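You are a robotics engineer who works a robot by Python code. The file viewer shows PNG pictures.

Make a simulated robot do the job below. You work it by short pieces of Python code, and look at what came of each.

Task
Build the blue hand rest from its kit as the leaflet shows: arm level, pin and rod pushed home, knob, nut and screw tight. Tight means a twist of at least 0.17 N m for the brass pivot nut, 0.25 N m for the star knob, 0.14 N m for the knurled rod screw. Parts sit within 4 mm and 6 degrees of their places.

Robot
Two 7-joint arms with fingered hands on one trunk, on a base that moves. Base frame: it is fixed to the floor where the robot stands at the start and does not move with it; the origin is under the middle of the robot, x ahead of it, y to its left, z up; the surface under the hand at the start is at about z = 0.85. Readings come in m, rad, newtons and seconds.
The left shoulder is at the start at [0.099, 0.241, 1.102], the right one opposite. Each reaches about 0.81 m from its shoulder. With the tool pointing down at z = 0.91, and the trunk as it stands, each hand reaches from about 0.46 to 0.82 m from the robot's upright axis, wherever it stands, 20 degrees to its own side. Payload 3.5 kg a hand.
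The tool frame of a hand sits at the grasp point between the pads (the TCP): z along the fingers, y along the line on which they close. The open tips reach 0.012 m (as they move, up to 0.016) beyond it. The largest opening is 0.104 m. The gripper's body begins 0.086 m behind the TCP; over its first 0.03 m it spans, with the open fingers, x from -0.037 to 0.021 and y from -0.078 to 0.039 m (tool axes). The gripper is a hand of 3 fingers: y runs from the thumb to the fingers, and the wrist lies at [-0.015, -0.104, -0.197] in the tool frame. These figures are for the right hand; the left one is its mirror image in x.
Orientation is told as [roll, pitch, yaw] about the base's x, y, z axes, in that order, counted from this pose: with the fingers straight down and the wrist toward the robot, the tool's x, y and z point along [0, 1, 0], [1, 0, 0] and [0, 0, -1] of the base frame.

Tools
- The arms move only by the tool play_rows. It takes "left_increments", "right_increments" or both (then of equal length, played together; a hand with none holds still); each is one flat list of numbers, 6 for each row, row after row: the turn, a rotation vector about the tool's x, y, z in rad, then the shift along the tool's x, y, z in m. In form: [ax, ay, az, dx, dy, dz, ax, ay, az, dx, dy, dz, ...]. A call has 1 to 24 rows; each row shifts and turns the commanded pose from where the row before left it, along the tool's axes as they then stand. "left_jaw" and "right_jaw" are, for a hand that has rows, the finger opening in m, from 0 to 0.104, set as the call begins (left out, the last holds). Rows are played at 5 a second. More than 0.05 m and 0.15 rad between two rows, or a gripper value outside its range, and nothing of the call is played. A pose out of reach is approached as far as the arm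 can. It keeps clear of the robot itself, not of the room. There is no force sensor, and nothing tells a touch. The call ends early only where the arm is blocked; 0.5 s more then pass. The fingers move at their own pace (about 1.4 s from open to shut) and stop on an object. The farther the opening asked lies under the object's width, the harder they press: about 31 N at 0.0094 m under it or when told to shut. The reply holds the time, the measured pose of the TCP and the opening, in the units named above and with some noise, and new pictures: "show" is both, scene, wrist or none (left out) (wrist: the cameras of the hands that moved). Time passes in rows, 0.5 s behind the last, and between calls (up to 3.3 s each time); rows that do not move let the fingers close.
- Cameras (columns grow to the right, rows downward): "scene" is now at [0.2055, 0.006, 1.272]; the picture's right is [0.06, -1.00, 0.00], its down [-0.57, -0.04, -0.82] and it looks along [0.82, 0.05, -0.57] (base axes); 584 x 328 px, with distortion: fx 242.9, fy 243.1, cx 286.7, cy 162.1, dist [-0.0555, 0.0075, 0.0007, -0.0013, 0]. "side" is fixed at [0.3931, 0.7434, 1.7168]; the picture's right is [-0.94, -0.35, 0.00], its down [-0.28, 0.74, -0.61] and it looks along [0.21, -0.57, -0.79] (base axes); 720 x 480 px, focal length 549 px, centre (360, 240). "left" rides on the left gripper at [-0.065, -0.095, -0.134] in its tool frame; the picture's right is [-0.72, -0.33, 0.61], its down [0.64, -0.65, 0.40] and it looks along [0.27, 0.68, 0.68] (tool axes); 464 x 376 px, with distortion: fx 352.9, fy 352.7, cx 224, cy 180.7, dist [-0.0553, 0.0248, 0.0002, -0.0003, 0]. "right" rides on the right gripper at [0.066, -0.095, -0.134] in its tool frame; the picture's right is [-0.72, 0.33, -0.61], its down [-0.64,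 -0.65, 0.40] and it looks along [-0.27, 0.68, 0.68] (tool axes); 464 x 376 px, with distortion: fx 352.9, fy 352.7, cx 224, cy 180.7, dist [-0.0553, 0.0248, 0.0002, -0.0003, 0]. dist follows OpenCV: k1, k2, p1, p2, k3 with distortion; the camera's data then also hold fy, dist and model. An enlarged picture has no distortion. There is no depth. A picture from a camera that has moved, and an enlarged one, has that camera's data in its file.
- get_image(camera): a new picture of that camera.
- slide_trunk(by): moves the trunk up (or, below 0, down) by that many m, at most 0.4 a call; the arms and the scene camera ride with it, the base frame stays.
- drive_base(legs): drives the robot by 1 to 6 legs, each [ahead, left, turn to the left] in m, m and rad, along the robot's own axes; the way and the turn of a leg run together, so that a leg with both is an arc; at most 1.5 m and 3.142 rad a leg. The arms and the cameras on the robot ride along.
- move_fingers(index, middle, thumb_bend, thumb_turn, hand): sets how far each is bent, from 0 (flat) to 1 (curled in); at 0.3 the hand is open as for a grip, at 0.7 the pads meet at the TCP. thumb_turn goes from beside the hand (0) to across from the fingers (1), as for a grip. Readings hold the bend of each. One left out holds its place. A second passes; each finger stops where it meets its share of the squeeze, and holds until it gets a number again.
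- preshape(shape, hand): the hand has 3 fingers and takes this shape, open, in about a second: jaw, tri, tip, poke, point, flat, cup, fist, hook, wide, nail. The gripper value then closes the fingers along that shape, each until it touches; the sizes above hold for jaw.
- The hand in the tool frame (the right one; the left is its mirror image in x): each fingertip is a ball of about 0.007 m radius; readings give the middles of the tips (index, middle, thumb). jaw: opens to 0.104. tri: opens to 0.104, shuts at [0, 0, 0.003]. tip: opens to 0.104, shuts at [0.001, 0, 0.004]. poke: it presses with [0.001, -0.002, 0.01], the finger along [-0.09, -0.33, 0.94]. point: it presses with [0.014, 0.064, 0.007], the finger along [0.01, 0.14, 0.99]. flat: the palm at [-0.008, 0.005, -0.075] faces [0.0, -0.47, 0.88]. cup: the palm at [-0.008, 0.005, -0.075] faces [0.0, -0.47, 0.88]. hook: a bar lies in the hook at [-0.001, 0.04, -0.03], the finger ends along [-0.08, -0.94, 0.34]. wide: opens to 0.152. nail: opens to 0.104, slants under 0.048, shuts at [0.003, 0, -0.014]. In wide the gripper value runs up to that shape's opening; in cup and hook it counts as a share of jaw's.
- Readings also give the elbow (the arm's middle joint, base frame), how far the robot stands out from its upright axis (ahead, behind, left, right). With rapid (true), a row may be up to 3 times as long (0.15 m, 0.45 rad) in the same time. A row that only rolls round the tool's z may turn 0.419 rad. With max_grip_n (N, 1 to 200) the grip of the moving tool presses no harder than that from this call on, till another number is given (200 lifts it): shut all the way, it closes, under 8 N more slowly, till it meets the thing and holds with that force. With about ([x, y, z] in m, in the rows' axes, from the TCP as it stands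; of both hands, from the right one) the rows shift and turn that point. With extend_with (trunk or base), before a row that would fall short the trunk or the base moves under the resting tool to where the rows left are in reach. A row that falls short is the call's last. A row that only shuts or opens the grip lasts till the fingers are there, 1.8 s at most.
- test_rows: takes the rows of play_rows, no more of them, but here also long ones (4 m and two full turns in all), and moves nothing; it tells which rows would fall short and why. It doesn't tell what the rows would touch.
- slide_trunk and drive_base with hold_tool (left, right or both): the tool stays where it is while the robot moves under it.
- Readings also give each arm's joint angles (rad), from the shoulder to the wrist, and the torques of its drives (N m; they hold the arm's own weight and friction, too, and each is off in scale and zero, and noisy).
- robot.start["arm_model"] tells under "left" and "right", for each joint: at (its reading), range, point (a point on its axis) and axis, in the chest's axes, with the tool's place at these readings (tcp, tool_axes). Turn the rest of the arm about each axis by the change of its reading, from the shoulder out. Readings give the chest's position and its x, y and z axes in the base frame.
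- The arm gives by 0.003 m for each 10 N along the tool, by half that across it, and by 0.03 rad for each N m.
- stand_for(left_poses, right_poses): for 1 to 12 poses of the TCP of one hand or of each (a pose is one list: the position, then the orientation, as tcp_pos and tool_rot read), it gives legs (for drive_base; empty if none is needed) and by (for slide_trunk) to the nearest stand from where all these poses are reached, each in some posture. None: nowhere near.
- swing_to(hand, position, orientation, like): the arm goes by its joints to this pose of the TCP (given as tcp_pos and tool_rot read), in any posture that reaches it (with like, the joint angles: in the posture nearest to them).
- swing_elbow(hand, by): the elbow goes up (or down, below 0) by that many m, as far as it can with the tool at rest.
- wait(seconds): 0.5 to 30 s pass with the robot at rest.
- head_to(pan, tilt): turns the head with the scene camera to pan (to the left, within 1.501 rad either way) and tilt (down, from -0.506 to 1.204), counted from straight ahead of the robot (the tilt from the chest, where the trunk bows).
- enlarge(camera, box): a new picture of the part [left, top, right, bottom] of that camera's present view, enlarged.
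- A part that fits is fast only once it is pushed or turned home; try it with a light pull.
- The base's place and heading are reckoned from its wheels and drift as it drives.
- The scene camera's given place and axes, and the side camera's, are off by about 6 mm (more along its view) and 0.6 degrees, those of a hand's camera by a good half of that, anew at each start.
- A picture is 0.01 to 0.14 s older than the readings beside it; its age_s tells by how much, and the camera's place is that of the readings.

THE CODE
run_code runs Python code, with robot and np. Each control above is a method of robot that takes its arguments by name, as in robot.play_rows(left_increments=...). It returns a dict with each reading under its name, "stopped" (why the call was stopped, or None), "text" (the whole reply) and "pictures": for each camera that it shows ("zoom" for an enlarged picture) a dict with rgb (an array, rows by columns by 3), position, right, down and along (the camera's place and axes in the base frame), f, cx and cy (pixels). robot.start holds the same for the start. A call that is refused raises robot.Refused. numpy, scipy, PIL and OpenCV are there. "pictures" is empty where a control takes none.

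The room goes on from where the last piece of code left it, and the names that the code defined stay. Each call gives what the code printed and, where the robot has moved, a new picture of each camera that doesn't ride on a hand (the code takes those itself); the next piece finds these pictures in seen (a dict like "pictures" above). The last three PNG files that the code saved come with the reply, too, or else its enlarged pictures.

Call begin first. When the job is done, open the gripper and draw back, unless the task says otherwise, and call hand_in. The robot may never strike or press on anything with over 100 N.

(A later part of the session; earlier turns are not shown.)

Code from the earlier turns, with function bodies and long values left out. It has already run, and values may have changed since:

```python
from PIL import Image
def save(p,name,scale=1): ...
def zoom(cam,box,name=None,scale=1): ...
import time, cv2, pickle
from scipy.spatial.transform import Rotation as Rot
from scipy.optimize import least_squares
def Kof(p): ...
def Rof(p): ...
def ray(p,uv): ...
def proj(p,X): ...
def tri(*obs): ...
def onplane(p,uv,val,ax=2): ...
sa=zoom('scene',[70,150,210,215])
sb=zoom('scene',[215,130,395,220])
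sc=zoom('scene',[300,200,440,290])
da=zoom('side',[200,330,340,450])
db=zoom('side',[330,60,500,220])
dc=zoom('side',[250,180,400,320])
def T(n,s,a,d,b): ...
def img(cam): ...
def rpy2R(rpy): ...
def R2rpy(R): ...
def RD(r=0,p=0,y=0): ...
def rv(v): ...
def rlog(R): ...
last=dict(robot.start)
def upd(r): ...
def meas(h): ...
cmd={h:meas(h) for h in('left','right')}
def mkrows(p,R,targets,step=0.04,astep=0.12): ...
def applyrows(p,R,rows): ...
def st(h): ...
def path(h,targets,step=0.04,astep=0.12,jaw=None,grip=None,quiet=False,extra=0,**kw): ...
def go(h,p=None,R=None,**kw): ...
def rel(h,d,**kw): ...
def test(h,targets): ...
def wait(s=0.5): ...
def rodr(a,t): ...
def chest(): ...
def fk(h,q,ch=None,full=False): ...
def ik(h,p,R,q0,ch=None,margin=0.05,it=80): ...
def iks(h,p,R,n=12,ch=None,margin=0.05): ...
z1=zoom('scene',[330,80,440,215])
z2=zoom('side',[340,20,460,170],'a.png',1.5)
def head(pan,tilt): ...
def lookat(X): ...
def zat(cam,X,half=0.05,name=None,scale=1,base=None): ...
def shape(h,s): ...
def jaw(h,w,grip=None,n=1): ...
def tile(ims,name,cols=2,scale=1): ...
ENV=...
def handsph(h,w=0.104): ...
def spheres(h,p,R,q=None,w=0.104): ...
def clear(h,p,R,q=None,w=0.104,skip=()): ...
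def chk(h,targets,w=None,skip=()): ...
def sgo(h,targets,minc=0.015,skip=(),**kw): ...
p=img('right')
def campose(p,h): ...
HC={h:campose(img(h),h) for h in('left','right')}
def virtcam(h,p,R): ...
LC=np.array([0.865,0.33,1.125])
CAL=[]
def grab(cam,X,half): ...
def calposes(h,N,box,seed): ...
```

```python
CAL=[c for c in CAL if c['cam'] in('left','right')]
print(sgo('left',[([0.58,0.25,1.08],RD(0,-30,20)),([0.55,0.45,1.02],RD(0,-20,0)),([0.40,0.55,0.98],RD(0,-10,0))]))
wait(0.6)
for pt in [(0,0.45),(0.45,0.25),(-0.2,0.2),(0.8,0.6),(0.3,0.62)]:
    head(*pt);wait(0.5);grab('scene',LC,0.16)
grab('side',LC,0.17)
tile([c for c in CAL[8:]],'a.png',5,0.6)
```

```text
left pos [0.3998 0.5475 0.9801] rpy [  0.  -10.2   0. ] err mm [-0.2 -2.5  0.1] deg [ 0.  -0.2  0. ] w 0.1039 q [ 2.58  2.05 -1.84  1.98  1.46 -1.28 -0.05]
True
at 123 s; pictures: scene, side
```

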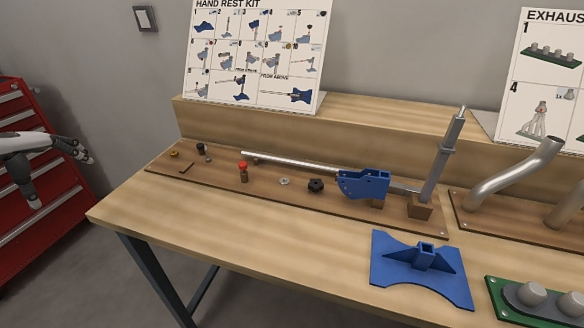

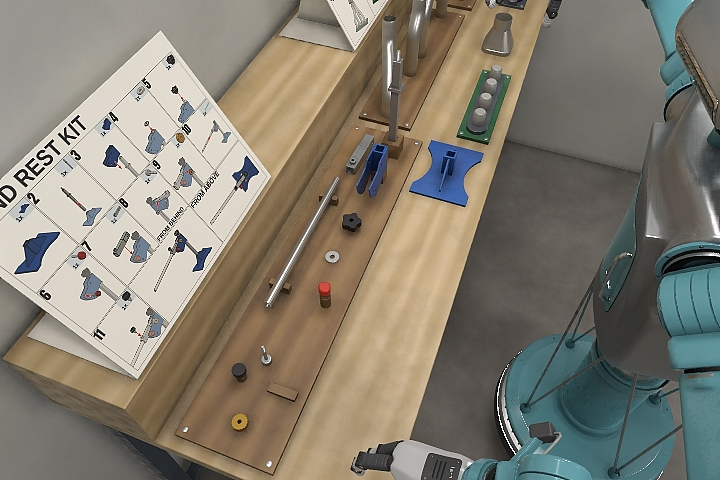

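```python
import os
print(len(CAL),[c['cam'] for c in CAL], os.getcwd())
O=np.array([0.7995,0.1298,0.997]);U=np.array([0.7921,0.5489,1.0003])-O;U/=np.linalg.norm(U);V=np.array([0.9382,0.1371,1.2585])-O;V-=U*(U@V);V/=np.linalg.norm(V)
RES=0.0005;WW,HH=880,620
def pl2w(uv,O=O,U=U,V=V): uv=np.atleast_2d(uv);return O+np.outer(0.43-uv[:,0]*RES,U)+np.outer(0.30-uv[:,1]*RES,V)
def Hrect(c):
    g=np.array([[0,0],[WW,0],[WW,HH],[0,HH]],float)
    return cv2.getPerspectiveTransform(g.astype(np.float32),proj(c,pl2w(g)).astype(np.float32))
def gray(c): return cv2.cvtColor(np.ascontiguousarray(c['rgb']).astype(np.uint8),cv2.COLOR_RGB2GRAY)
def rect(c,H): return cv2.warpPerspective(gray(c),H,(WW,HH),flags=cv2.INTER_CUBIC|cv2.WARP_INVERSE_MAP)
ref=[c for c in CAL if c['cam']=='scene'][1];Href=Hrect(ref);Iref=rect(ref,Href)
sift=cv2.SIFT_create(3000);k0,d0=sift.detectAndCompute(Iref,None)
pts=cv2.goodFeaturesToTrack(cv2.GaussianBlur(Iref,(0,0),2),120,0.03,28,blockSize=11)[:,0]
pts=np.round(pts[(pts[:,0]>45)&(pts[:,0]<WW-45)&(pts[:,1]>40)&(pts[:,1]<HH-45)]).astype(int)
OBS=[];vis=[]
for i,c in enumerate(CAL):
    H=Hrect(c);I=rect(c,H);k,d=sift.detectAndCompute(I,None)
    ms=[m for m,n in cv2.BFMatcher().knnMatch(d0,d,k=2) if m.distance<0.85*n.distance and np.linalg.norm(np.array(k0[m.queryIdx].pt)-k[m.trainIdx].pt)<70]
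    if len(ms)<10: print(i,'few');continue
    H2,inl=cv2.findHomography(np.float32([k0[m.queryIdx].pt for m in ms]),np.float32([k[m.trainIdx].pt for m in ms]),cv2.RANSAC,2.5)
    H=H@H2;I=rect(c,H);vis.append(np.dstack([I,Iref,Iref]));n=0;A=cv2.GaussianBlur(Iref,(0,0),1.5);B=cv2.GaussianBlur(I,(0,0),0.7)
    for j,(x,y) in enumerate(pts):
        w=20;s=6;win=B[y-w-s:y+w+s+1,x-w-s:x+w+s+1]
        if (I[y-w-s:y+w+s+1,x-w-s:x+w+s+1]==0).sum()>20: continue
        M=cv2.matchTemplate(win,A[y-w:y+w+1,x-w:x+w+1],cv2.TM_CCOEFF_NORMED);yy,xx=np.unravel_index(M.argmax(),M.shape)
        if M.max()<0.9 or not(0<yy<2*s and 0<xx<2*s): continue
        dx=0.5*(M[yy,xx-1]-M[yy,xx+1])/(M[yy,xx-1]-2*M[yy,xx]+M[yy,xx+1]);dy=0.5*(M[yy-1,xx]-M[yy+1,xx])/(M[yy-1,xx]-2*M[yy,xx]+M[yy+1,xx])
        u=H@np.array([x+xx-s+dx,y+yy-s+dy,1]);OBS.append((i,j,u[0]/u[2],u[1]/u[2]));n+=1
    print(i,c['cam'],int(inl.sum()),n,end=' | ')
tile(vis,'cal1.png',6,0.3)
```

```text
23 ['right', 'right', 'right', 'right', 'right', 'right', 'right', 'right', 'left', 'left', 'left', 'left', 'left', 'left', 'left', 'left', 'left', 'scene', 'scene', 'scene', 'scene', 'scene', 'side'] /workdir/runs/start0
0 right 130 97 | 1 right 153 94 | 2 right 81 62 | 3 right 127 72 | 4 right 211 101 | 5 right 159 96 | 6 right 184 99 | 7 right 155 91 | 8 left 195 57 | 9 left 422 70 | 10 left 354 57 | 11 left 290 53 | 12 left 299 42 | 13 left 384 69 | 14 left 424 66 | 15 left 422 54 | 16 left 284 84 | 17 scene 689 82 | 18 scene 3000 73 | 19 scene 668 88 | 20 scene 688 83 | 21 scene 739 77 | 22 side 390 60 |
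at 123 s; pictures: cal1.png
```

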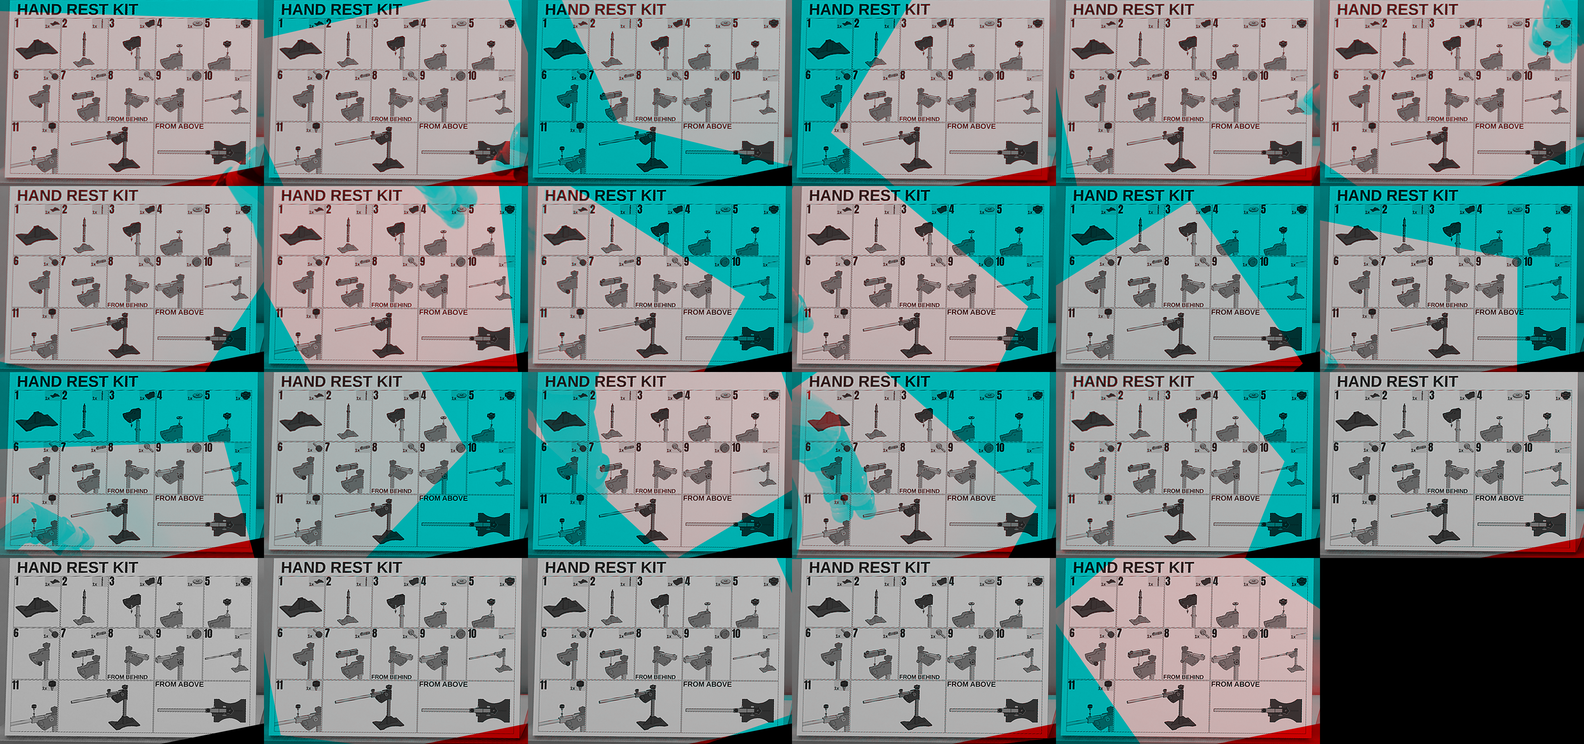

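```python
OB=np.array(OBS);ci=OB[:,0].astype(int);pj=OB[:,1].astype(int);uv=OB[:,2:]
names=['left','right','scene','side']
P0=pl2w(pts)
Cp=np.array([c['position'] for c in CAL]);CR=np.array([Rof(c) for c in CAL]);Cf=np.array([[c['f'],c['cx'],c['cy']] for c in CAL]);Cn=np.array([names.index(c['cam']) for c in CAL])
def res(x,perimg=False):
    cc=x[:24].reshape(4,6);P=x[24:24+3*len(pts)].reshape(-1,3);d=cc[Cn].copy()
    if perimg: e=x[24+3*len(pts):].reshape(-1,6);d=d+e
    Rr=CR@Rot.from_rotvec(d[:,:3]).as_matrix();pp=Cp+np.einsum('nij,nj->ni',CR,d[:,3:])
    Y=np.einsum('nji,nj->ni',Rr[ci],P[pj]-pp[ci])
    r=(Y[:,:2]/Y[:,2:]*Cf[ci,:1]+Cf[ci,1:]-0.5-uv).ravel()/0.3
    out=[r,(cc[:,:3]/0.01).ravel(),(cc[:,3:]/0.006).ravel(),((P-P0)/0.05).ravel()]
    if perimg: out+=[(e[:,:3]/0.001).ravel(),(e[:,3:]/0.0003).ravel()]
    return np.concatenate(out)
x0=np.r_[np.zeros(24),P0.ravel()]
s=least_squares(res,x0,loss='soft_l1',x_scale=1e-3,max_nfev=40)
r=res(s.x)[:2*len(uv)].reshape(-1,2)*0.3
print('rms',np.sqrt((r**2).mean()));print([round(float(np.sqrt((r[ci==i]**2).mean())),2) for i in range(len(CAL))]);print(s.x[:24].reshape(4,6)*1000)
s2=least_squares(res,np.r_[s.x,np.zeros(6*len(CAL))],args=(True,),loss='soft_l1',x_scale=1e-3,max_nfev=30)
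r=res(s2.x,True)[:2*len(uv)].reshape(-1,2)*0.3
print('rms',np.sqrt((r**2).mean()));print(s2.x[:24].reshape(4,6)*1000);print((s2.x[24+3*len(pts):].reshape(-1,6)*1000).round(1))
print(np.sqrt(np.diag(np.linalg.inv(s2.jac.T@s2.jac)))[:24].reshape(4,6)*1000)
```

```text
rms 0.5416419811855481
[0.86, 0.56, 0.25, 0.47, 0.68, 0.88, 0.27, 0.76, 0.23, 0.13, 0.78, 0.65, 0.43, 0.33, 0.55, 1.1, 0.63, 0.18, 0.14, 0.19, 0.12, 0.21, 0.1]
[[-2.7815  0.5569 -1.5593  4.8367 -1.1403 10.9141]
 [ 0.4782  3.399   4.1573  4.0912 -3.5766 -6.0532]
 [-9.038  -6.4381 -0.8331 -0.176  -1.2787  2.635 ]
 [-4.78   -0.2836 -4.8016  1.1564 -6.3502 -3.562 ]]
rms 0.07478285889058708
[[-3.1263  3.3999 -3.1618  3.2352 -1.0381 11.1328]
 [ 1.1132  2.8566  2.3648  3.9952 -4.0525 -4.2185]
 [-9.6257 -7.473  -1.7542  0.2759 -1.8323  2.4655]
 [-2.0534 -0.4341 -3.3286  1.1225 -3.4455 -3.595 ]]
[[ 0.1  0.8  0.   0.7  0.1 -0.1]
 [ 0.7 -0.2  0.2 -0.5 -0.1  0.3]
 [ 0.2 -0.2 -0.5 -0.  -0.6  0.2]
 [ 0.1 -0.7  0.2  0.1  0.   0.1]
 [-0.9 -1.2 -0.4 -0.4  0.4 -0.1]
 [-0.1  0.6  0.1  0.2 -0.   0.2]
 [-0.3 -0.2 -0.3 -0.4 -0.  -0.4]
 [ 0.1  1.2  0.6  1.   0.1 -1.1]
 [ 0.  -0.2  0.5  0.6  0.2  0. ]
 [-0.1 -0.1 -0.1  0.1  0.1 -0.3]
 [-0.9  0.5 -0.2  0.1  0.3 -0. ]
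 [ 0.6  1.1 -0.8  0.1 -0.6  0.4]
 [-0.  -0.  -0.2 -0.  -0.   0.1]
 [-1.2  0.1  0.5  0.   0.2  0.2]
 [ 1.   0.7  1.1 -0.  -0.1 -0.1]
 [ 1.1 -0.9 -0.1 -0.5 -0.6  0.1]
 [-0.6 -1.3 -0.5 -0.5  0.  -0.5]
 [ 0.  -0.1  0.3 -0.  -0.1  0. ]
 [ 0.1 -0.  -0.4 -0.  -0.   0.2]
 [ 0.2  0.1  0.5 -0.  -0.1  0.1]
 [-0.3  0.2 -0.5  0.   0.1 -0.2]
 [-0.1 -0.2  0.   0.   0.1 -0.1]
 [-0.  -0.  -0.   0.  -0.  -0. ]]
[[0.7192 0.7568 0.7224 0.3702 0.2985 0.321 ]
 [0.6435 0.6525 0.7882 0.329  0.3241 0.4082]
 [0.775  0.7039 0.7974 0.3926 0.4686 0.5277]
 [1.5753 1.6132 1.5704 1.1819 1.3302 0.9737]]
at 123 s; pictures: none, as the robot has not moved
```

```python
CC={n:s2.x[:24].reshape(4,6)[i].copy() for i,n in enumerate(names)}
def fix(p,cam):
    if 'raw' in p: p=dict(p,**p['raw'])
    q=dict(p);q['raw']={k:p[k] for k in('position','right','down','along','cx','cy')};q['cam']=cam
    R=Rof(p);d=CC[cam];R2=R@rv(d[:3]);q['position']=np.array(p['position'])+R@d[3:]
    q['right'],q['down'],q['along']=R2.T;q['cx']=p['cx']-0.5;q['cy']=p['cy']-0.5
    return q
def img(cam): return fix(robot.get_image(camera=cam)['pictures'][cam],cam)
def zoom(cam,box,name=None,scale=1):
    p=fix(robot.enlarge(camera=cam,box=list(map(int,box)))['pictures']['zoom'],cam)
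    if name: save(p,name,scale)
    return p
sa,sb,sc,z1=[fix(p,'scene') for p in(sa,sb,sc,z1)];da,db,dc,z2=[fix(p,'side') for p in(da,db,dc,z2)]
def T(n,s,a,d,b): print(n,*tri((s,(np.array(a)+.5)/2-.5),(d,(np.array(b)+.5)/1.5-.5)))
T('nut top',sa,(307,268),da,(356,549))
T('screw top',sa,(560,176),da,(353,236))
T('bolt tip',sa,(603,171),da,(497,101))
T('board rivet',sa,(380,164),da,(27,595))
T('pin top',sa,(959,279),dc,(537,547))
T('rod end',sa,(948,192),dc,(241,641))
T('washer',sb,(106,409),dc,(577,393))
T('knob top',sb,(310,394),dc,(676,206))
T('head sq top',sb,(715,280),db,(382,399))
T('rivet',sb,(1101,575),db,(546,373))
T('post holder',sb,(1027,443),db,(489,337))
T('socket top',sc,(583,215),db,(700,422))
T('base corner',sc,(783,180),db,(613,361))
T('base corner',sc,(936,568),db,(849,419))
T('stud top',z1,(578,78),z2,(533,147))
T('post shoulder fl',z1,(553,134),z2,(543,203))
def tips(h):
    p,R=meas(h);return np.array(last[h+'_fingertips'])@R.T+p
def draw(p,lines=(),points=(),balls=(),scale=2,col=(0,255,0),grid=False):
    im=cv2.resize(np.ascontiguousarray(p['rgb']).astype(np.uint8),None,fx=scale,fy=scale,interpolation=cv2.INTER_CUBIC)
    f=lambda X:(proj(p,X)+.5)*scale-.5
    for L in lines:
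        u=f(L)
        if np.abs(u).max()<1e5: cv2.polylines(im,[np.round(u*16).astype(np.int32)],False,col,1,cv2.LINE_AA,4)
    for X in points:
        u=f(X)[0];cv2.drawMarker(im,tuple(np.round(u).astype(int).tolist()),(255,0,255),cv2.MARKER_CROSS,9,1)
    for X,r in balls:
        u=f(X)[0];d=(X-p['position'])@p['along'];cv2.circle(im,tuple(np.round(u*16).astype(int).tolist()),int(16*scale*r*p['f']/d),(255,255,0),1,cv2.LINE_AA,4)
    return im
jaw('right',0.02);jaw('left',0.02);wait(1)
o=[]
for h in('left','right'):
    z=zat(h,meas(h)[0],0.035);o.append(draw(z,balls=[(t,0.007) for t in tips(h)]));print(last[h+'_width'],last[h+'_fingertips'])
tile(o,'tips.png',2,0.8)
```

```text
nut top [0.6699 0.5296 0.8769] [0.0001, 0.0001]
screw top [0.7062 0.4583 0.892 ] [0.0002, 0.0002]
bolt tip [0.6795 0.4183 0.9153] [0.0, 0.0]
board rivet [0.7494 0.5665 0.8613] [0.0, 0.0]
pin top [0.6305 0.2783 0.9179] [0.0002, 0.0002]
rod end [0.7207 0.3296 0.8822] [0.0011, 0.0011]
washer [0.6587 0.1796 0.8653] [0.0, 0.0]
knob top [0.6509 0.0964 0.8846] [0.0001, 0.0001]
head sq top [ 0.6443 -0.0493  0.9505] [0.0002, 0.0002]
rivet [ 0.6019 -0.1895  0.8603] [0.0001, 0.0001]
post holder [ 0.626  -0.1617  0.8993] [0.0004, 0.0004]
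socket top [ 0.5121 -0.1317  0.9072] [0.0001, 0.0001]
base corner [ 0.5736 -0.2165  0.8546] [0.0001, 0.0001]
base corner [ 0.4499 -0.2163  0.8549] [0.0002, 0.0002]
stud top [ 0.6446 -0.1412  1.1191] [0.0004, 0.0004]
post shoulder fl [ 0.6371 -0.1344  1.0998] [0.0005, 0.0005]
0.0194 [[-0.0059, 0.017, 0.0042], [0.011, 0.0176, 0.0042], [0.0, -0.018, 0.003]]
0.0194 [[0.0057, 0.0176, 0.0039], [-0.011, 0.0174, 0.0041], [-0.0003, -0.0186, 0.0028]]
at 131 s; pictures: scene, side, tips.png
```

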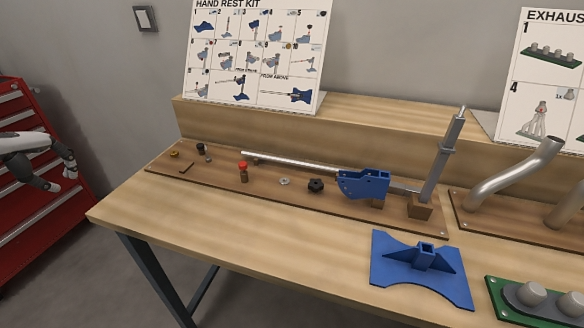

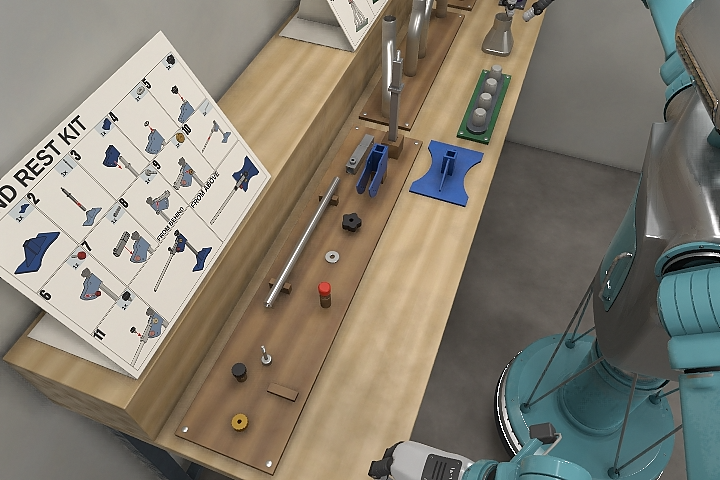

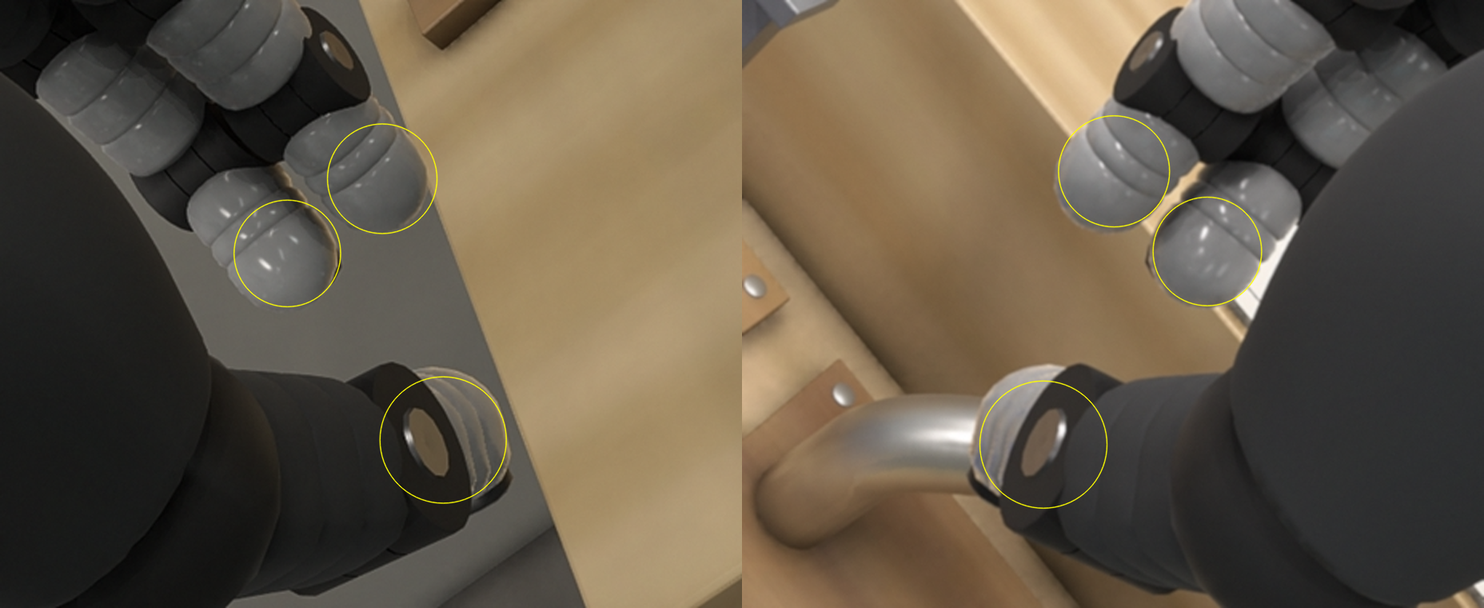

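```python
EX,EY,EZ=np.eye(3)
def ortho(p,C,u,v,hu,hv=None,px=600,step=0.005,lines=(),grid=True):
    # picture of plane through C; u to the right, v up; labels are the coordinates along u and v in mm
    hv=hu if hv is None else hv;C=np.array(C,float);u=np.array(u,float);v=np.array(v,float)
    res=2*hu/px;W=px;H=int(round(2*hv/res))
    a=(np.arange(W)-(W-1)/2)*res;b=-(np.arange(H)-(H-1)/2)*res
    X=C+a[None,:,None]*u+b[:,None,None]*v
    Y=(X-p['position'])@Rof(p)
    if 'dist' in p: m=proj(p,X.reshape(-1,3)).reshape(H,W,2)
    else: m=Y[...,:2]/Y[...,2:]*p['f']+[p['cx'],p['cy']]
    im=cv2.remap(np.ascontiguousarray(p['rgb']).astype(np.uint8),m.astype(np.float32),None,cv2.INTER_CUBIC)
    lo,hi=np.percentile(im[im.sum(2)>0],[0.5,99.5]) if (im.sum(2)>0).any() else (0,255)
    im=(np.clip((im-lo*0.7)/(hi-lo*0.7+1e-6),0,1)**0.75*255).astype(np.uint8)
    if grid:
        ov=im.copy();su=np.sign(u.sum());sv=np.sign(v.sum());cu=C@u;cv_=C@v
        for k in range(int(np.ceil((cu-hu)/step)),int(np.floor((cu+hu)/step))+1):
            x=int(round((k*step-cu)/res+(W-1)/2));cv2.line(ov,(x,0),(x,H),(0,255,255),1)
            if k%2==0: cv2.putText(im,'%g'%round(su*k*step*1000,1),(x-14,12),0,0.42,(255,255,0),1,cv2.LINE_AA);cv2.putText(ov,'%g'%round(su*k*step*1000,1),(x-14,12),0,0.42,(255,255,0),1,cv2.LINE_AA)
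        for k in range(int(np.ceil((cv_-hv)/step)),int(np.floor((cv_+hv)/step))+1):
            y=int(round(-(k*step-cv_)/res+(H-1)/2));cv2.line(ov,(0,y),(W,y),(0,255,255),1)
            if k%2==0: cv2.putText(im,'%g'%round(sv*k*step*1000,1),(2,y+4),0,0.42,(255,255,0),1,cv2.LINE_AA);cv2.putText(ov,'%g'%round(sv*k*step*1000,1),(2,y+4),0,0.42,(255,255,0),1,cv2.LINE_AA)
        im=cv2.addWeighted(im,0.7,ov,0.3,0)
    return im
def top(p,C,h,**k): return ortho(p,C,-EY,EX,h,**k)
def front(p,C,h,**k): return ortho(p,C,-EY,EZ,h,**k)
def lside(p,C,h,**k): return ortho(p,C,-EX,EZ,h,**k)
head(-0.15,0.65);wait(0.5)
o=[]
for C in([0.512,-0.132,0.9072],[0.644,-0.049,0.9505],[0.6446,-0.141,1.0998]):
    for cam in('scene','side'): o.append(top(zat(cam,C,0.02),C,0.02,px=500))
tile(o[0::2]+o[1::2],'m1.png',3)
```

```text
at 133 s; pictures: scene, side, m1.png
```

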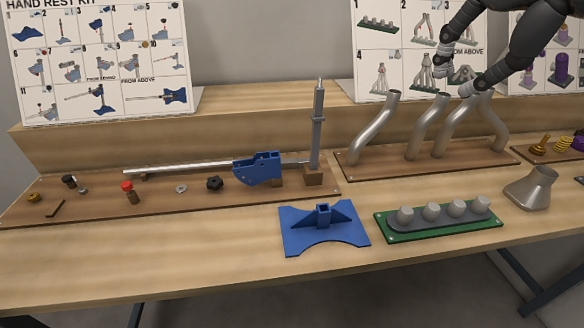

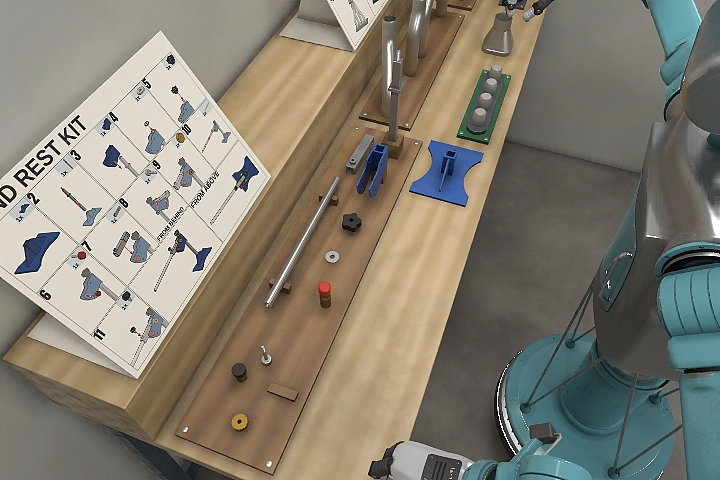

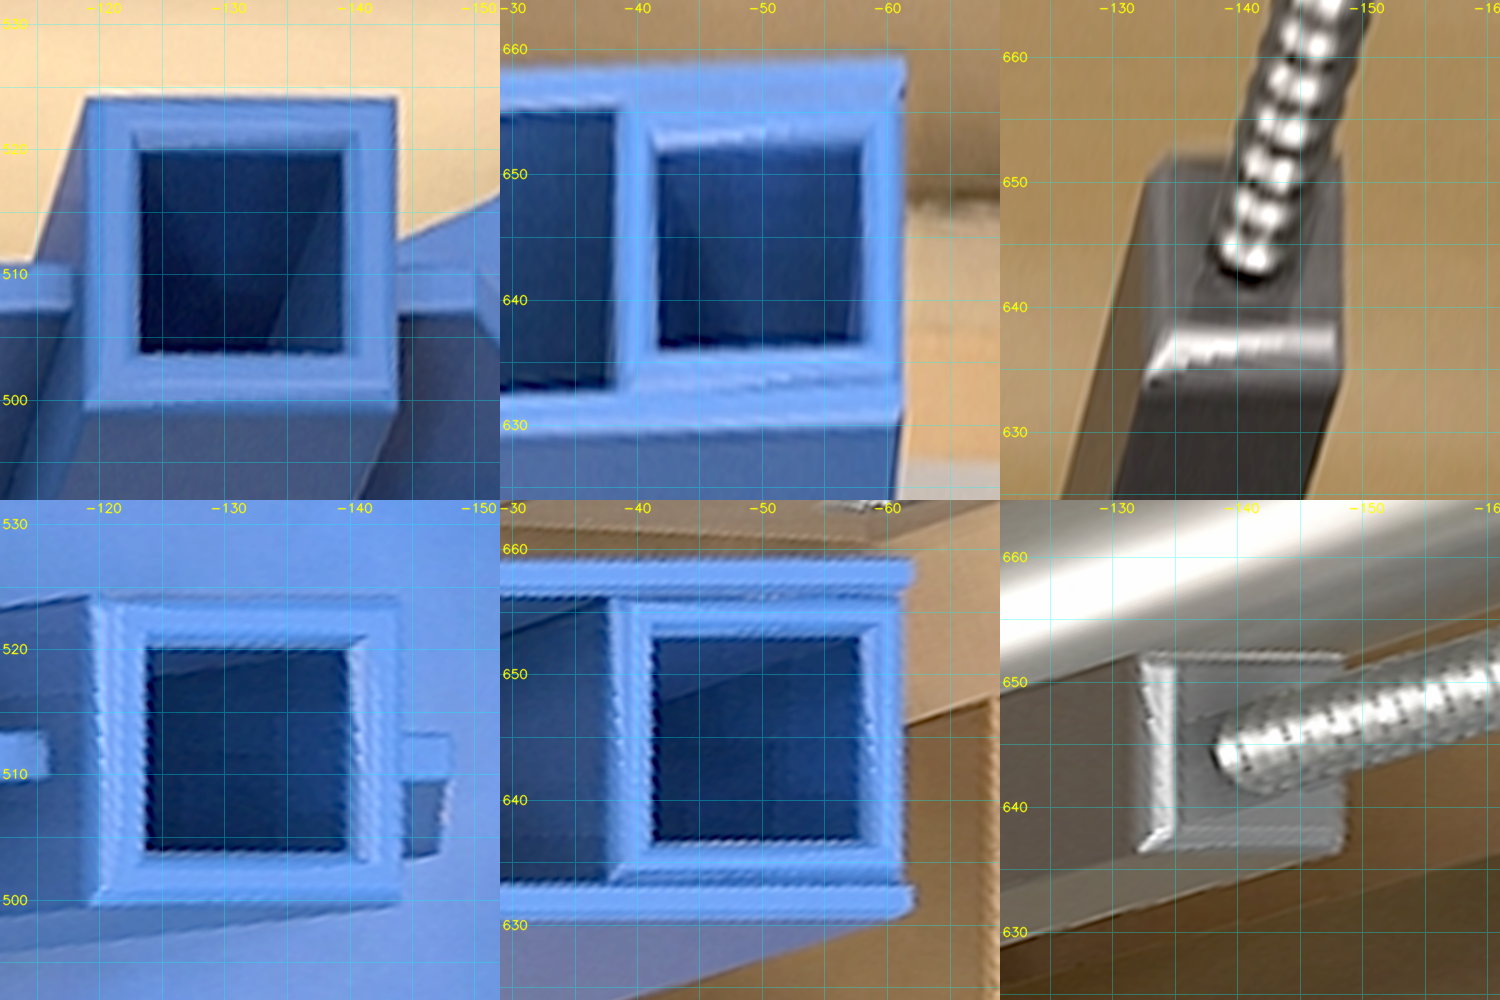

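```python
C=[0.6304,-0.012,0.918]
a=front(zat('scene',C,0.045),C,0.06,hv=0.045,px=900)
C=[0.6366,-0.1406,1.06];b=front(zat('scene',C,0.07),C,0.03,hv=0.07,px=290)
C=[0.6366,-0.1406,0.92];b2=front(zat('scene',C,0.07),C,0.03,hv=0.07,px=290)
save(np.hstack([a[:675],b[:675],b2[:675]]),'m1.png')
zA=zat('side',[0.71,-0.11,0.88],0.04,'m2.png',1.5)
zB=zat('scene',[0.71,-0.11,0.88],0.04,'m3.png',2)
```

```text
at 133 s; pictures: m1.png, m2.png, m3.png
```

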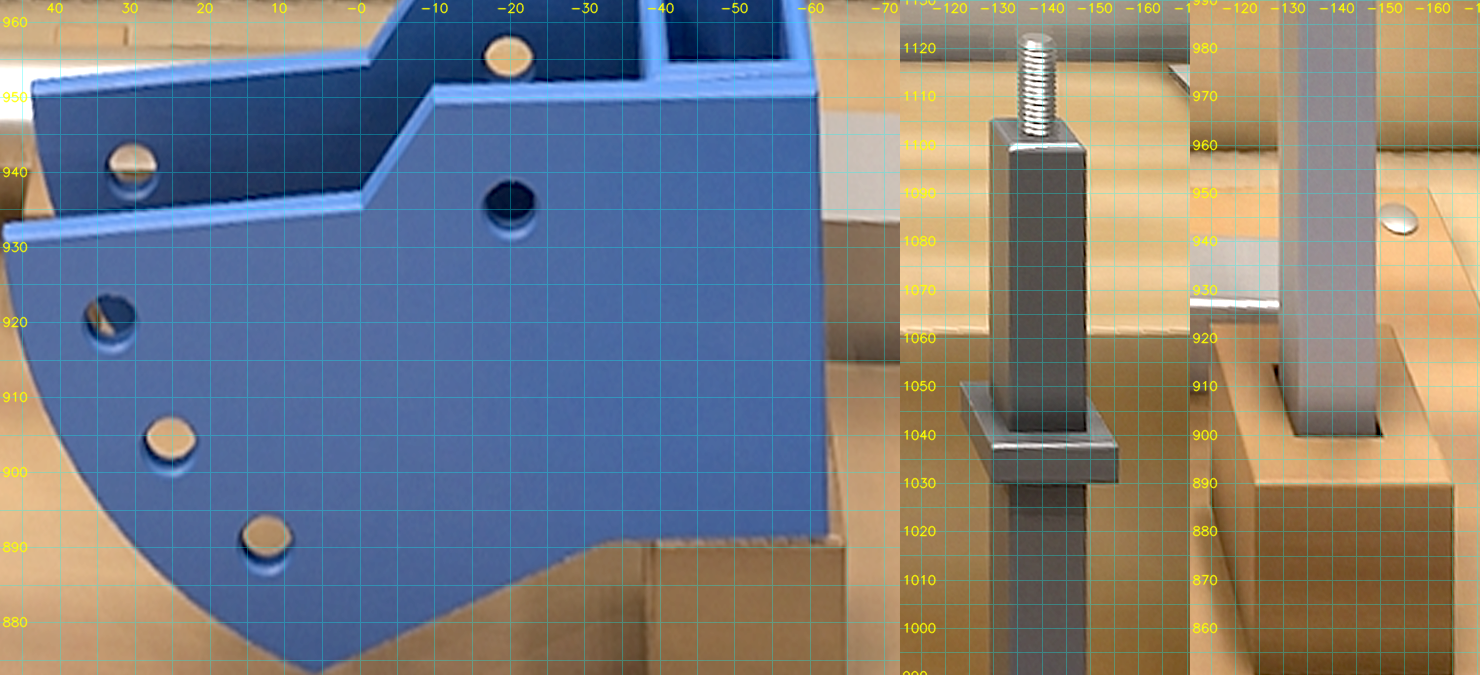

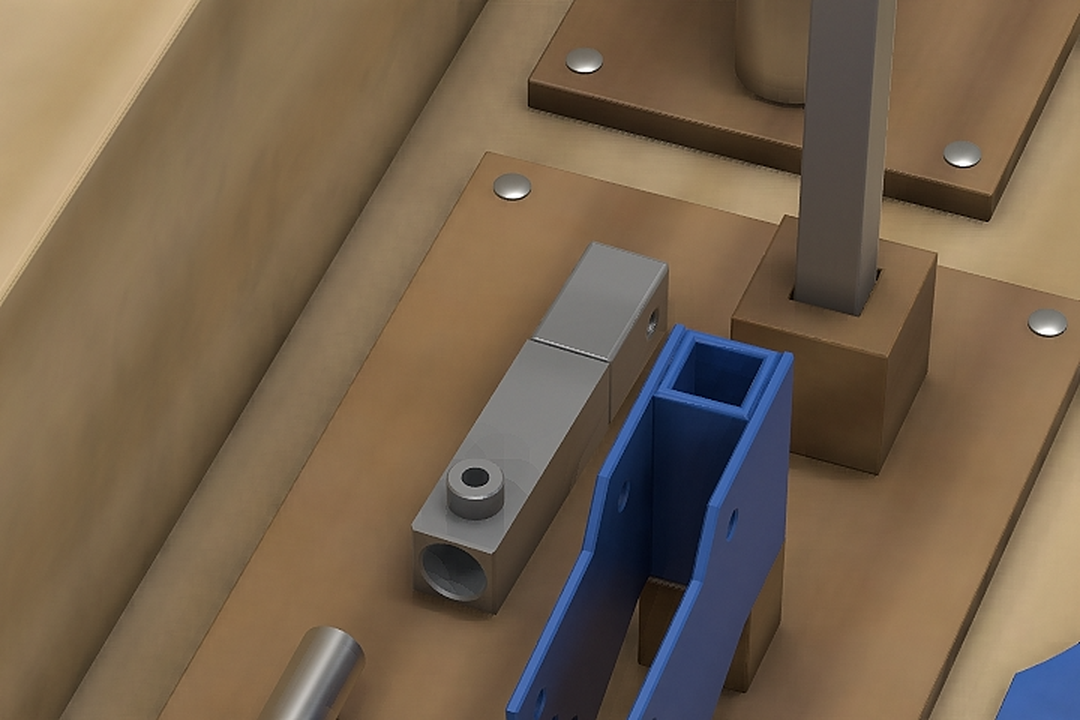

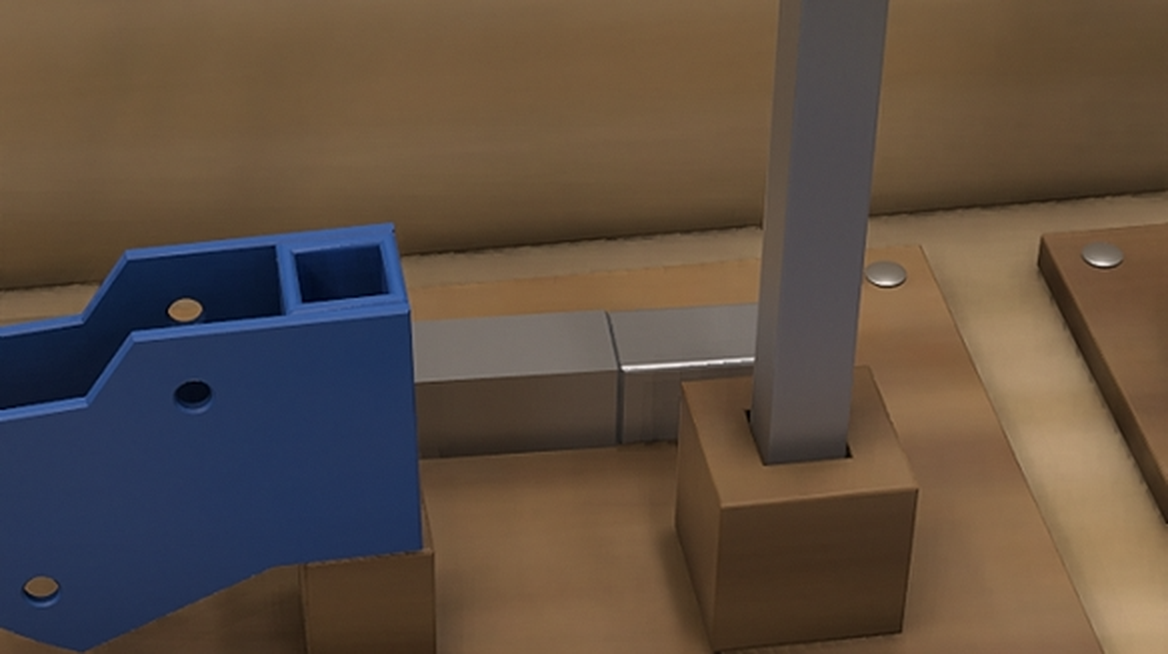

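```python
def servo(h,p,R=None,tol=0.0003,atol=0.004,n=4,quiet=False,maxc=0.006,**kw):
    p=np.array(p,float);R=cmd[h][1] if R is None else R
    for i in range(n):
        pm,Rm=meas(h);e=p-pm;w=rlog(R@Rm.T)
        if np.linalg.norm(e)<tol and np.linalg.norm(w)<atol: break
        if np.linalg.norm(cmd[h][0]+e-p)>maxc: print('servo: correction too large',e);break
        go(h,cmd[h][0]+e,rv(w)@cmd[h][1],quiet=True,extra=1,**kw)
    pm,Rm=meas(h)
    if not quiet: print(h,'at',pm,'off mm',((pm-p)*1000).round(2),'deg',np.degrees(rlog(Rm@R.T)).round(2),'cmd off',((cmd[h][0]-p)*1000).round(1))
def goto(h,p,R=None,step=0.04,astep=0.12,**kw):
    # move by the difference between wanted and measured pose, then trim
    p=np.array(p,float);R=meas(h)[1] if R is None else R;pm,Rm=meas(h)
    near=np.linalg.norm(p-pm)<0.06 and np.linalg.norm(rlog(R@Rm.T))<0.3
    if near: go(h,cmd[h][0]+p-pm,R@Rm.T@cmd[h][1],step=step,astep=astep,quiet=True,extra=1)
    else: go(h,p,R,step=step,astep=astep,quiet=True,extra=1)
    servo(h,p,R,**kw)
def fing(h): print(h,'w',last[h+'_width'],'tips',np.array(last[h+'_fingertips']).ravel()*1000,'bend',last[h+'_bend'])
jaw('right',0.055)
Rp=RD(50,0,0);G=np.array([0.6446,-0.1406,1.070]);Pp=G-Rp@np.array([-0.0025,0,0.0037])
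pre=Pp-Rp[:,2]*0.06
print(test('right',[(pre,Rp),(Pp,Rp),(Pp+[0,0,0.065],Rp),(Pp+[-0.133,0.009,0.065],Rp),(Pp+[-0.133,0.009,-0.006],Rp)]))
if sgo('right',[(pre,Rp)]):
    servo('right',pre,Rp)
    print(chk('right',[(Pp,Rp)],skip=('post',)))
head(-0.2,0.5)
```

```text
every row is in reach
right fingertips at the last pose, as now bent (base frame): [[0.546, -0.125, 1.07], [0.545, -0.136, 1.057], [0.475, -0.129, 1.066]]
right pos [ 0.6424 -0.188   1.1127] rpy [49.8  0.   0.2] err mm [-2.2 -0.2 -0.2] deg [-0.2 -0.   0.2] w 0.0548 q [ 1.75  0.88 -1.09  1.46  1.73 -1.01  0.85]
right at [ 0.6459 -0.1878  1.1124] off mm [ 1.3  -0.01 -0.46] deg [ 0.13 -0.11 -0.23] cmd off [ 1.7 -1.  -0.2]
((0.094, 'pipes', 10), True)
at 139 s; pictures: scene, side
```

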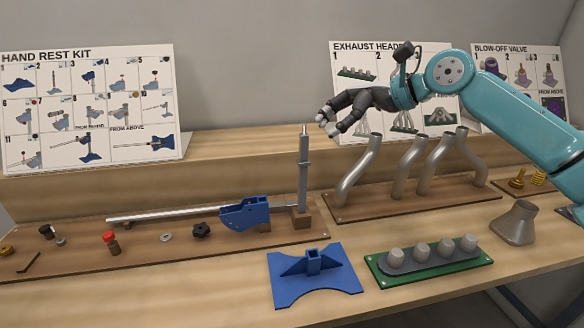

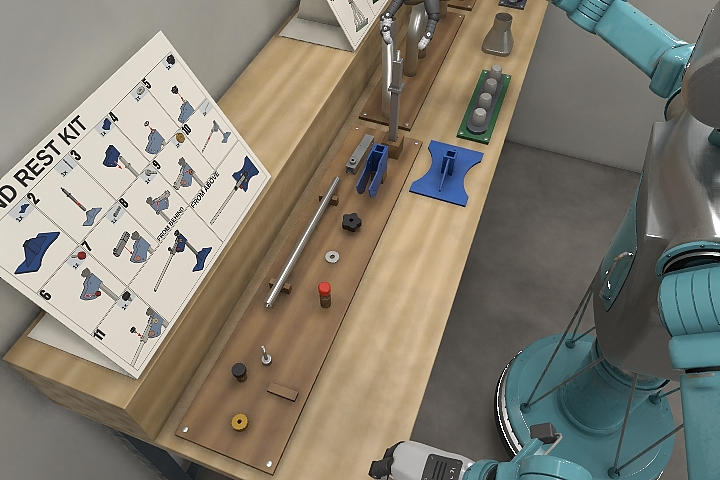

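```python
p0=meas('right')[0];c0=cmd['right'][0].copy()
for ax in(0,2):
  for d in [0,-0.5,-0.5,-0.5,-0.5,-0.5,-0.5,0.5,0.5,0.5,0.5,0.5,0.5,0]:
    v=np.zeros(3);v[ax]=d/1000;rel('right',v,quiet=True,extra=1)
    print(((cmd['right'][0]-c0)*1000).round(1),((meas('right')[0]-p0)*1000).round(1),np.degrees(rlog(meas('right')[1]@Rp.T)).round(2),last['chest position'])
```

```text
[0. 0. 0.] [0. 0. 0.] [ 0.13 -0.11 -0.23] [0.0784, -0.0011, 1.1099]
[-0.5  0.   0. ] [-1.   0.1  0.4] [ 0.13 -0.11 -0.23] [0.0784, -0.0011, 1.1099]
[-1.  0.  0.] [-0.8 -0.1  0.3] [ 0.13 -0.11 -0.23] [0.0785, -0.0011, 1.1099]
[-1.5  0.   0. ] [-1.   0.1  0. ] [ 0.13 -0.11 -0.23] [0.0784, -0.0011, 1.1099]
[-2.  0.  0.] [-1.3  0.3 -0.4] [ 0.13 -0.11 -0.23] [0.0784, -0.0011, 1.1099]
[-2.5  0.   0. ] [-1.3  0.2 -0.6] [ 0.13 -0.11 -0.23] [0.0784, -0.0011, 1.1099]
[-3.  0.  0.] [-1.3  0.2 -0.6] [ 0.13 -0.11 -0.23] [0.0785, -0.0011, 1.1099]
[-2.5  0.   0. ] [-1.3  0.2 -0.5] [ 0.13 -0.11 -0.23] [0.0784, -0.0011, 1.1099]
[-2.  0.  0.] [-1.3  0.2 -0.5] [ 0.13 -0.11 -0.23] [0.0784, -0.0011, 1.1099]
[-1.5  0.   0. ] [-1.1 -1.  -0.7] [ 0.13 -0.06 -0.23] [0.0785, -0.0011, 1.1099]
[-1.  0.  0.] [-0.1  0.7 -0.8] [ 0.13 -0.06 -0.23] [0.0785, -0.0011, 1.1099]
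[-0.5  0.   0. ] [-0.6  0.7 -0.8] [ 0.13 -0.11 -0.23] [0.0784, -0.0011, 1.1099]
[0. 0. 0.] [0.4 1.2 0.4] [ 0.13 -0.06 -0.23] [0.0785, -0.0011, 1.1099]
[0. 0. 0.] [0.4 1.4 0.5] [ 0.13 -0.11 -0.23] [0.0785, -0.0011, 1.1099]
[0. 0. 0.] [0.3 1.4 0.5] [ 0.13 -0.11 -0.23] [0.0784, -0.0011, 1.1099]
[ 0.   0.  -0.5] [0.3 1.4 0.5] [ 0.13 -0.11 -0.23] [0.0784, -0.0011, 1.1099]
[ 0.  0. -1.] [ 0.6  0.1 -1.3] [ 0.13 -0.11 -0.23] [0.0785, -0.0011, 1.1099]
[ 0.   0.  -1.5] [ 0.6  0.  -1.4] [ 0.13 -0.11 -0.23] [0.0785, -0.0011, 1.1099]
[ 0.  0. -2.] [-0.8 -0.4 -1.9] [ 0.13 -0.11 -0.23] [0.0785, -0.0011, 1.1099]
[ 0.   0.  -2.5] [-0.9 -0.5 -2. ] [ 0.13 -0.11 -0.23] [0.0785, -0.0011, 1.1099]
[ 0.  0. -3.] [-0.9 -0.5 -2. ] [ 0.13 -0.11 -0.23] [0.0784, -0.0011, 1.1099]
[ 0.   0.  -2.5] [-0.9 -0.5 -1.9] [ 0.13 -0.11 -0.23] [0.0784, -0.0011, 1.1099]
[ 0.  0. -2.] [-0.9 -0.5 -2. ] [ 0.13 -0.11 -0.23] [0.0784, -0.0011, 1.1099]
[ 0.   0.  -1.5] [-0.9 -0.4 -0.9] [ 0.13 -0.06 -0.23] [0.0784, -0.0011, 1.1099]
[ 0.  0. -1.] [-0.2  0.   0. ] [ 0.13 -0.06 -0.23] [0.0784, -0.0011, 1.1099]
[ 0.   0.  -0.5] [-0.1  0.1  0.1] [ 0.13 -0.11 -0.23] [0.0784, -0.0011, 1.1099]
[0. 0. 0.] [-0.2  0.1  0.1] [ 0.13 -0.11 -0.23] [0.0784, -0.0011, 1.1099]
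[0. 0. 0.] [-0.2  0.1  0.1] [ 0.13 -0.11 -0.23] [0.0784, -0.0011, 1.1099]
at 154 s; pictures: scene, side
```

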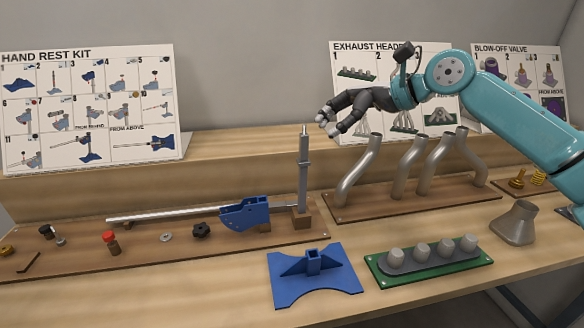

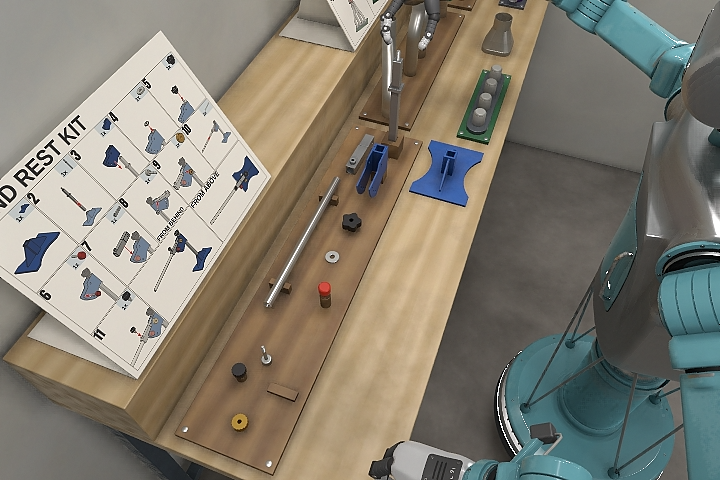

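```python
def servo(h,p,R=None,tol=0.0005,atol=0.006,n=10,quiet=False,maxc=0.007,gain=0.55,**kw):
    p=np.array(p,float);R=cmd[h][1] if R is None else R
    for i in range(n):
        pm,Rm=meas(h);e=p-pm;w=rlog(R@Rm.T)
        if np.linalg.norm(e)<tol and np.linalg.norm(w)<atol: break
        if np.linalg.norm(w)<atol*0.7: w=w*0
        if np.linalg.norm(cmd[h][0]+gain*e-p)>maxc: print('servo: correction too large',e);break
        go(h,cmd[h][0]+gain*e,rv(w*gain)@cmd[h][1],quiet=True,extra=1,**kw)
    pm,Rm=meas(h)
    if not quiet: print(h,'at',pm,'off mm',((pm-p)*1000).round(2),'deg',np.degrees(rlog(Rm@R.T)).round(2),'cmd off',((cmd[h][0]-p)*1000).round(1),'n',i)
go('right',Pp,Rp,step=0.015);servo('right',Pp,Rp)
jaw('right',0.028);wait(0.5);fing('right')
def views(X,half,cams,name,h=None,lines=(),points=(),scale=1.5,cols=2):
    o=[];Z={}
    for c in cams:
        z=zat(c,X,half);Z[c]=z
        o.append(draw(z,lines,points,[(t,0.007) for t in tips(h)] if h else (),scale=scale*480/z['rgb'].shape[0]*0.8))
    tile(o,name,cols);return Z
Z=views(G,0.035,['scene','side','right'],'v.png','right')
```

```text
right pos [ 0.6413 -0.1388  1.0737] rpy [50.1 -0.1 -0.2] err mm [-3.3  3.  -0.6] deg [ 0.1 -0.1 -0.2] w 0.0548 q [ 1.72  0.85 -1.18  1.57  1.62 -0.88  1.  ]
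right at [ 0.6447 -0.1429  1.0756] off mm [ 0.1  -1.07  1.31] deg [-0.1   0.23  0.06] cmd off [ 1.1 -0.9  0.8] n 9
right w 0.0276 tips [  5.3  20.8   3.1 -10.9  22.2   3.    0.3 -21.1   3.8] bend [0.59, 0.59, 0.6, 1.0]
at 163 s; pictures: scene, side
```

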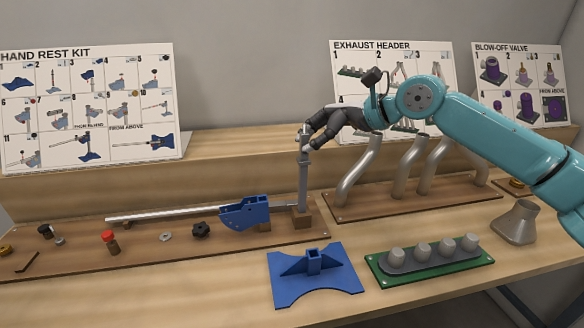

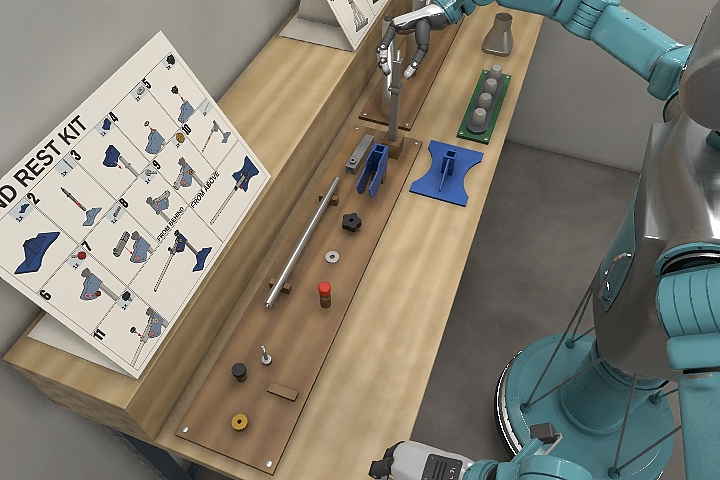

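```python
def save(p,name,scale=1):
    im=Image.fromarray(np.asarray(p['rgb'] if isinstance(p,dict) else p).astype(np.uint8))
    scale=min(scale,1800/im.width,1500/im.height)
    if scale!=1: im=im.resize((int(im.width*scale),int(im.height*scale)),Image.LANCZOS)
    im.save(name)
def sq(z,X):
    # square crop about X
    H,W=z['rgb'].shape[:2];u=proj(z,X)[0];x0=int(np.clip(round(u[0]-H/2),0,W-H))
    q=dict(z);q['rgb']=z['rgb'][:,x0:x0+H];q['cx']=z['cx']-x0;return q
def views(X,half,cams,name,h=None,lines=(),points=(),size=580,cols=3):
    o=[];Z={}
    for c in cams:
        z=zat(c,X,half);Z[c]=z;z=sq(z,X)
        o.append(draw(z,lines,points,[(t,0.007) for t in tips(h)] if h else (),scale=size/z['rgb'].shape[0]))
    tile(o,name,min(cols,len(o)));return Z
Z=views(G,0.035,['scene','side','right'],'v.png','right');st('right')
```

```text
right pos [ 0.6447 -0.1429  1.0755] rpy [49.9  0.2  0.1] err mm [-1.  -0.2  0.4] deg [-0.2  0.2  0.1] w 0.0276 q [ 1.73  0.84 -1.17  1.56  1.63 -0.89  0.98]
at 163 s; pictures: v.png
```

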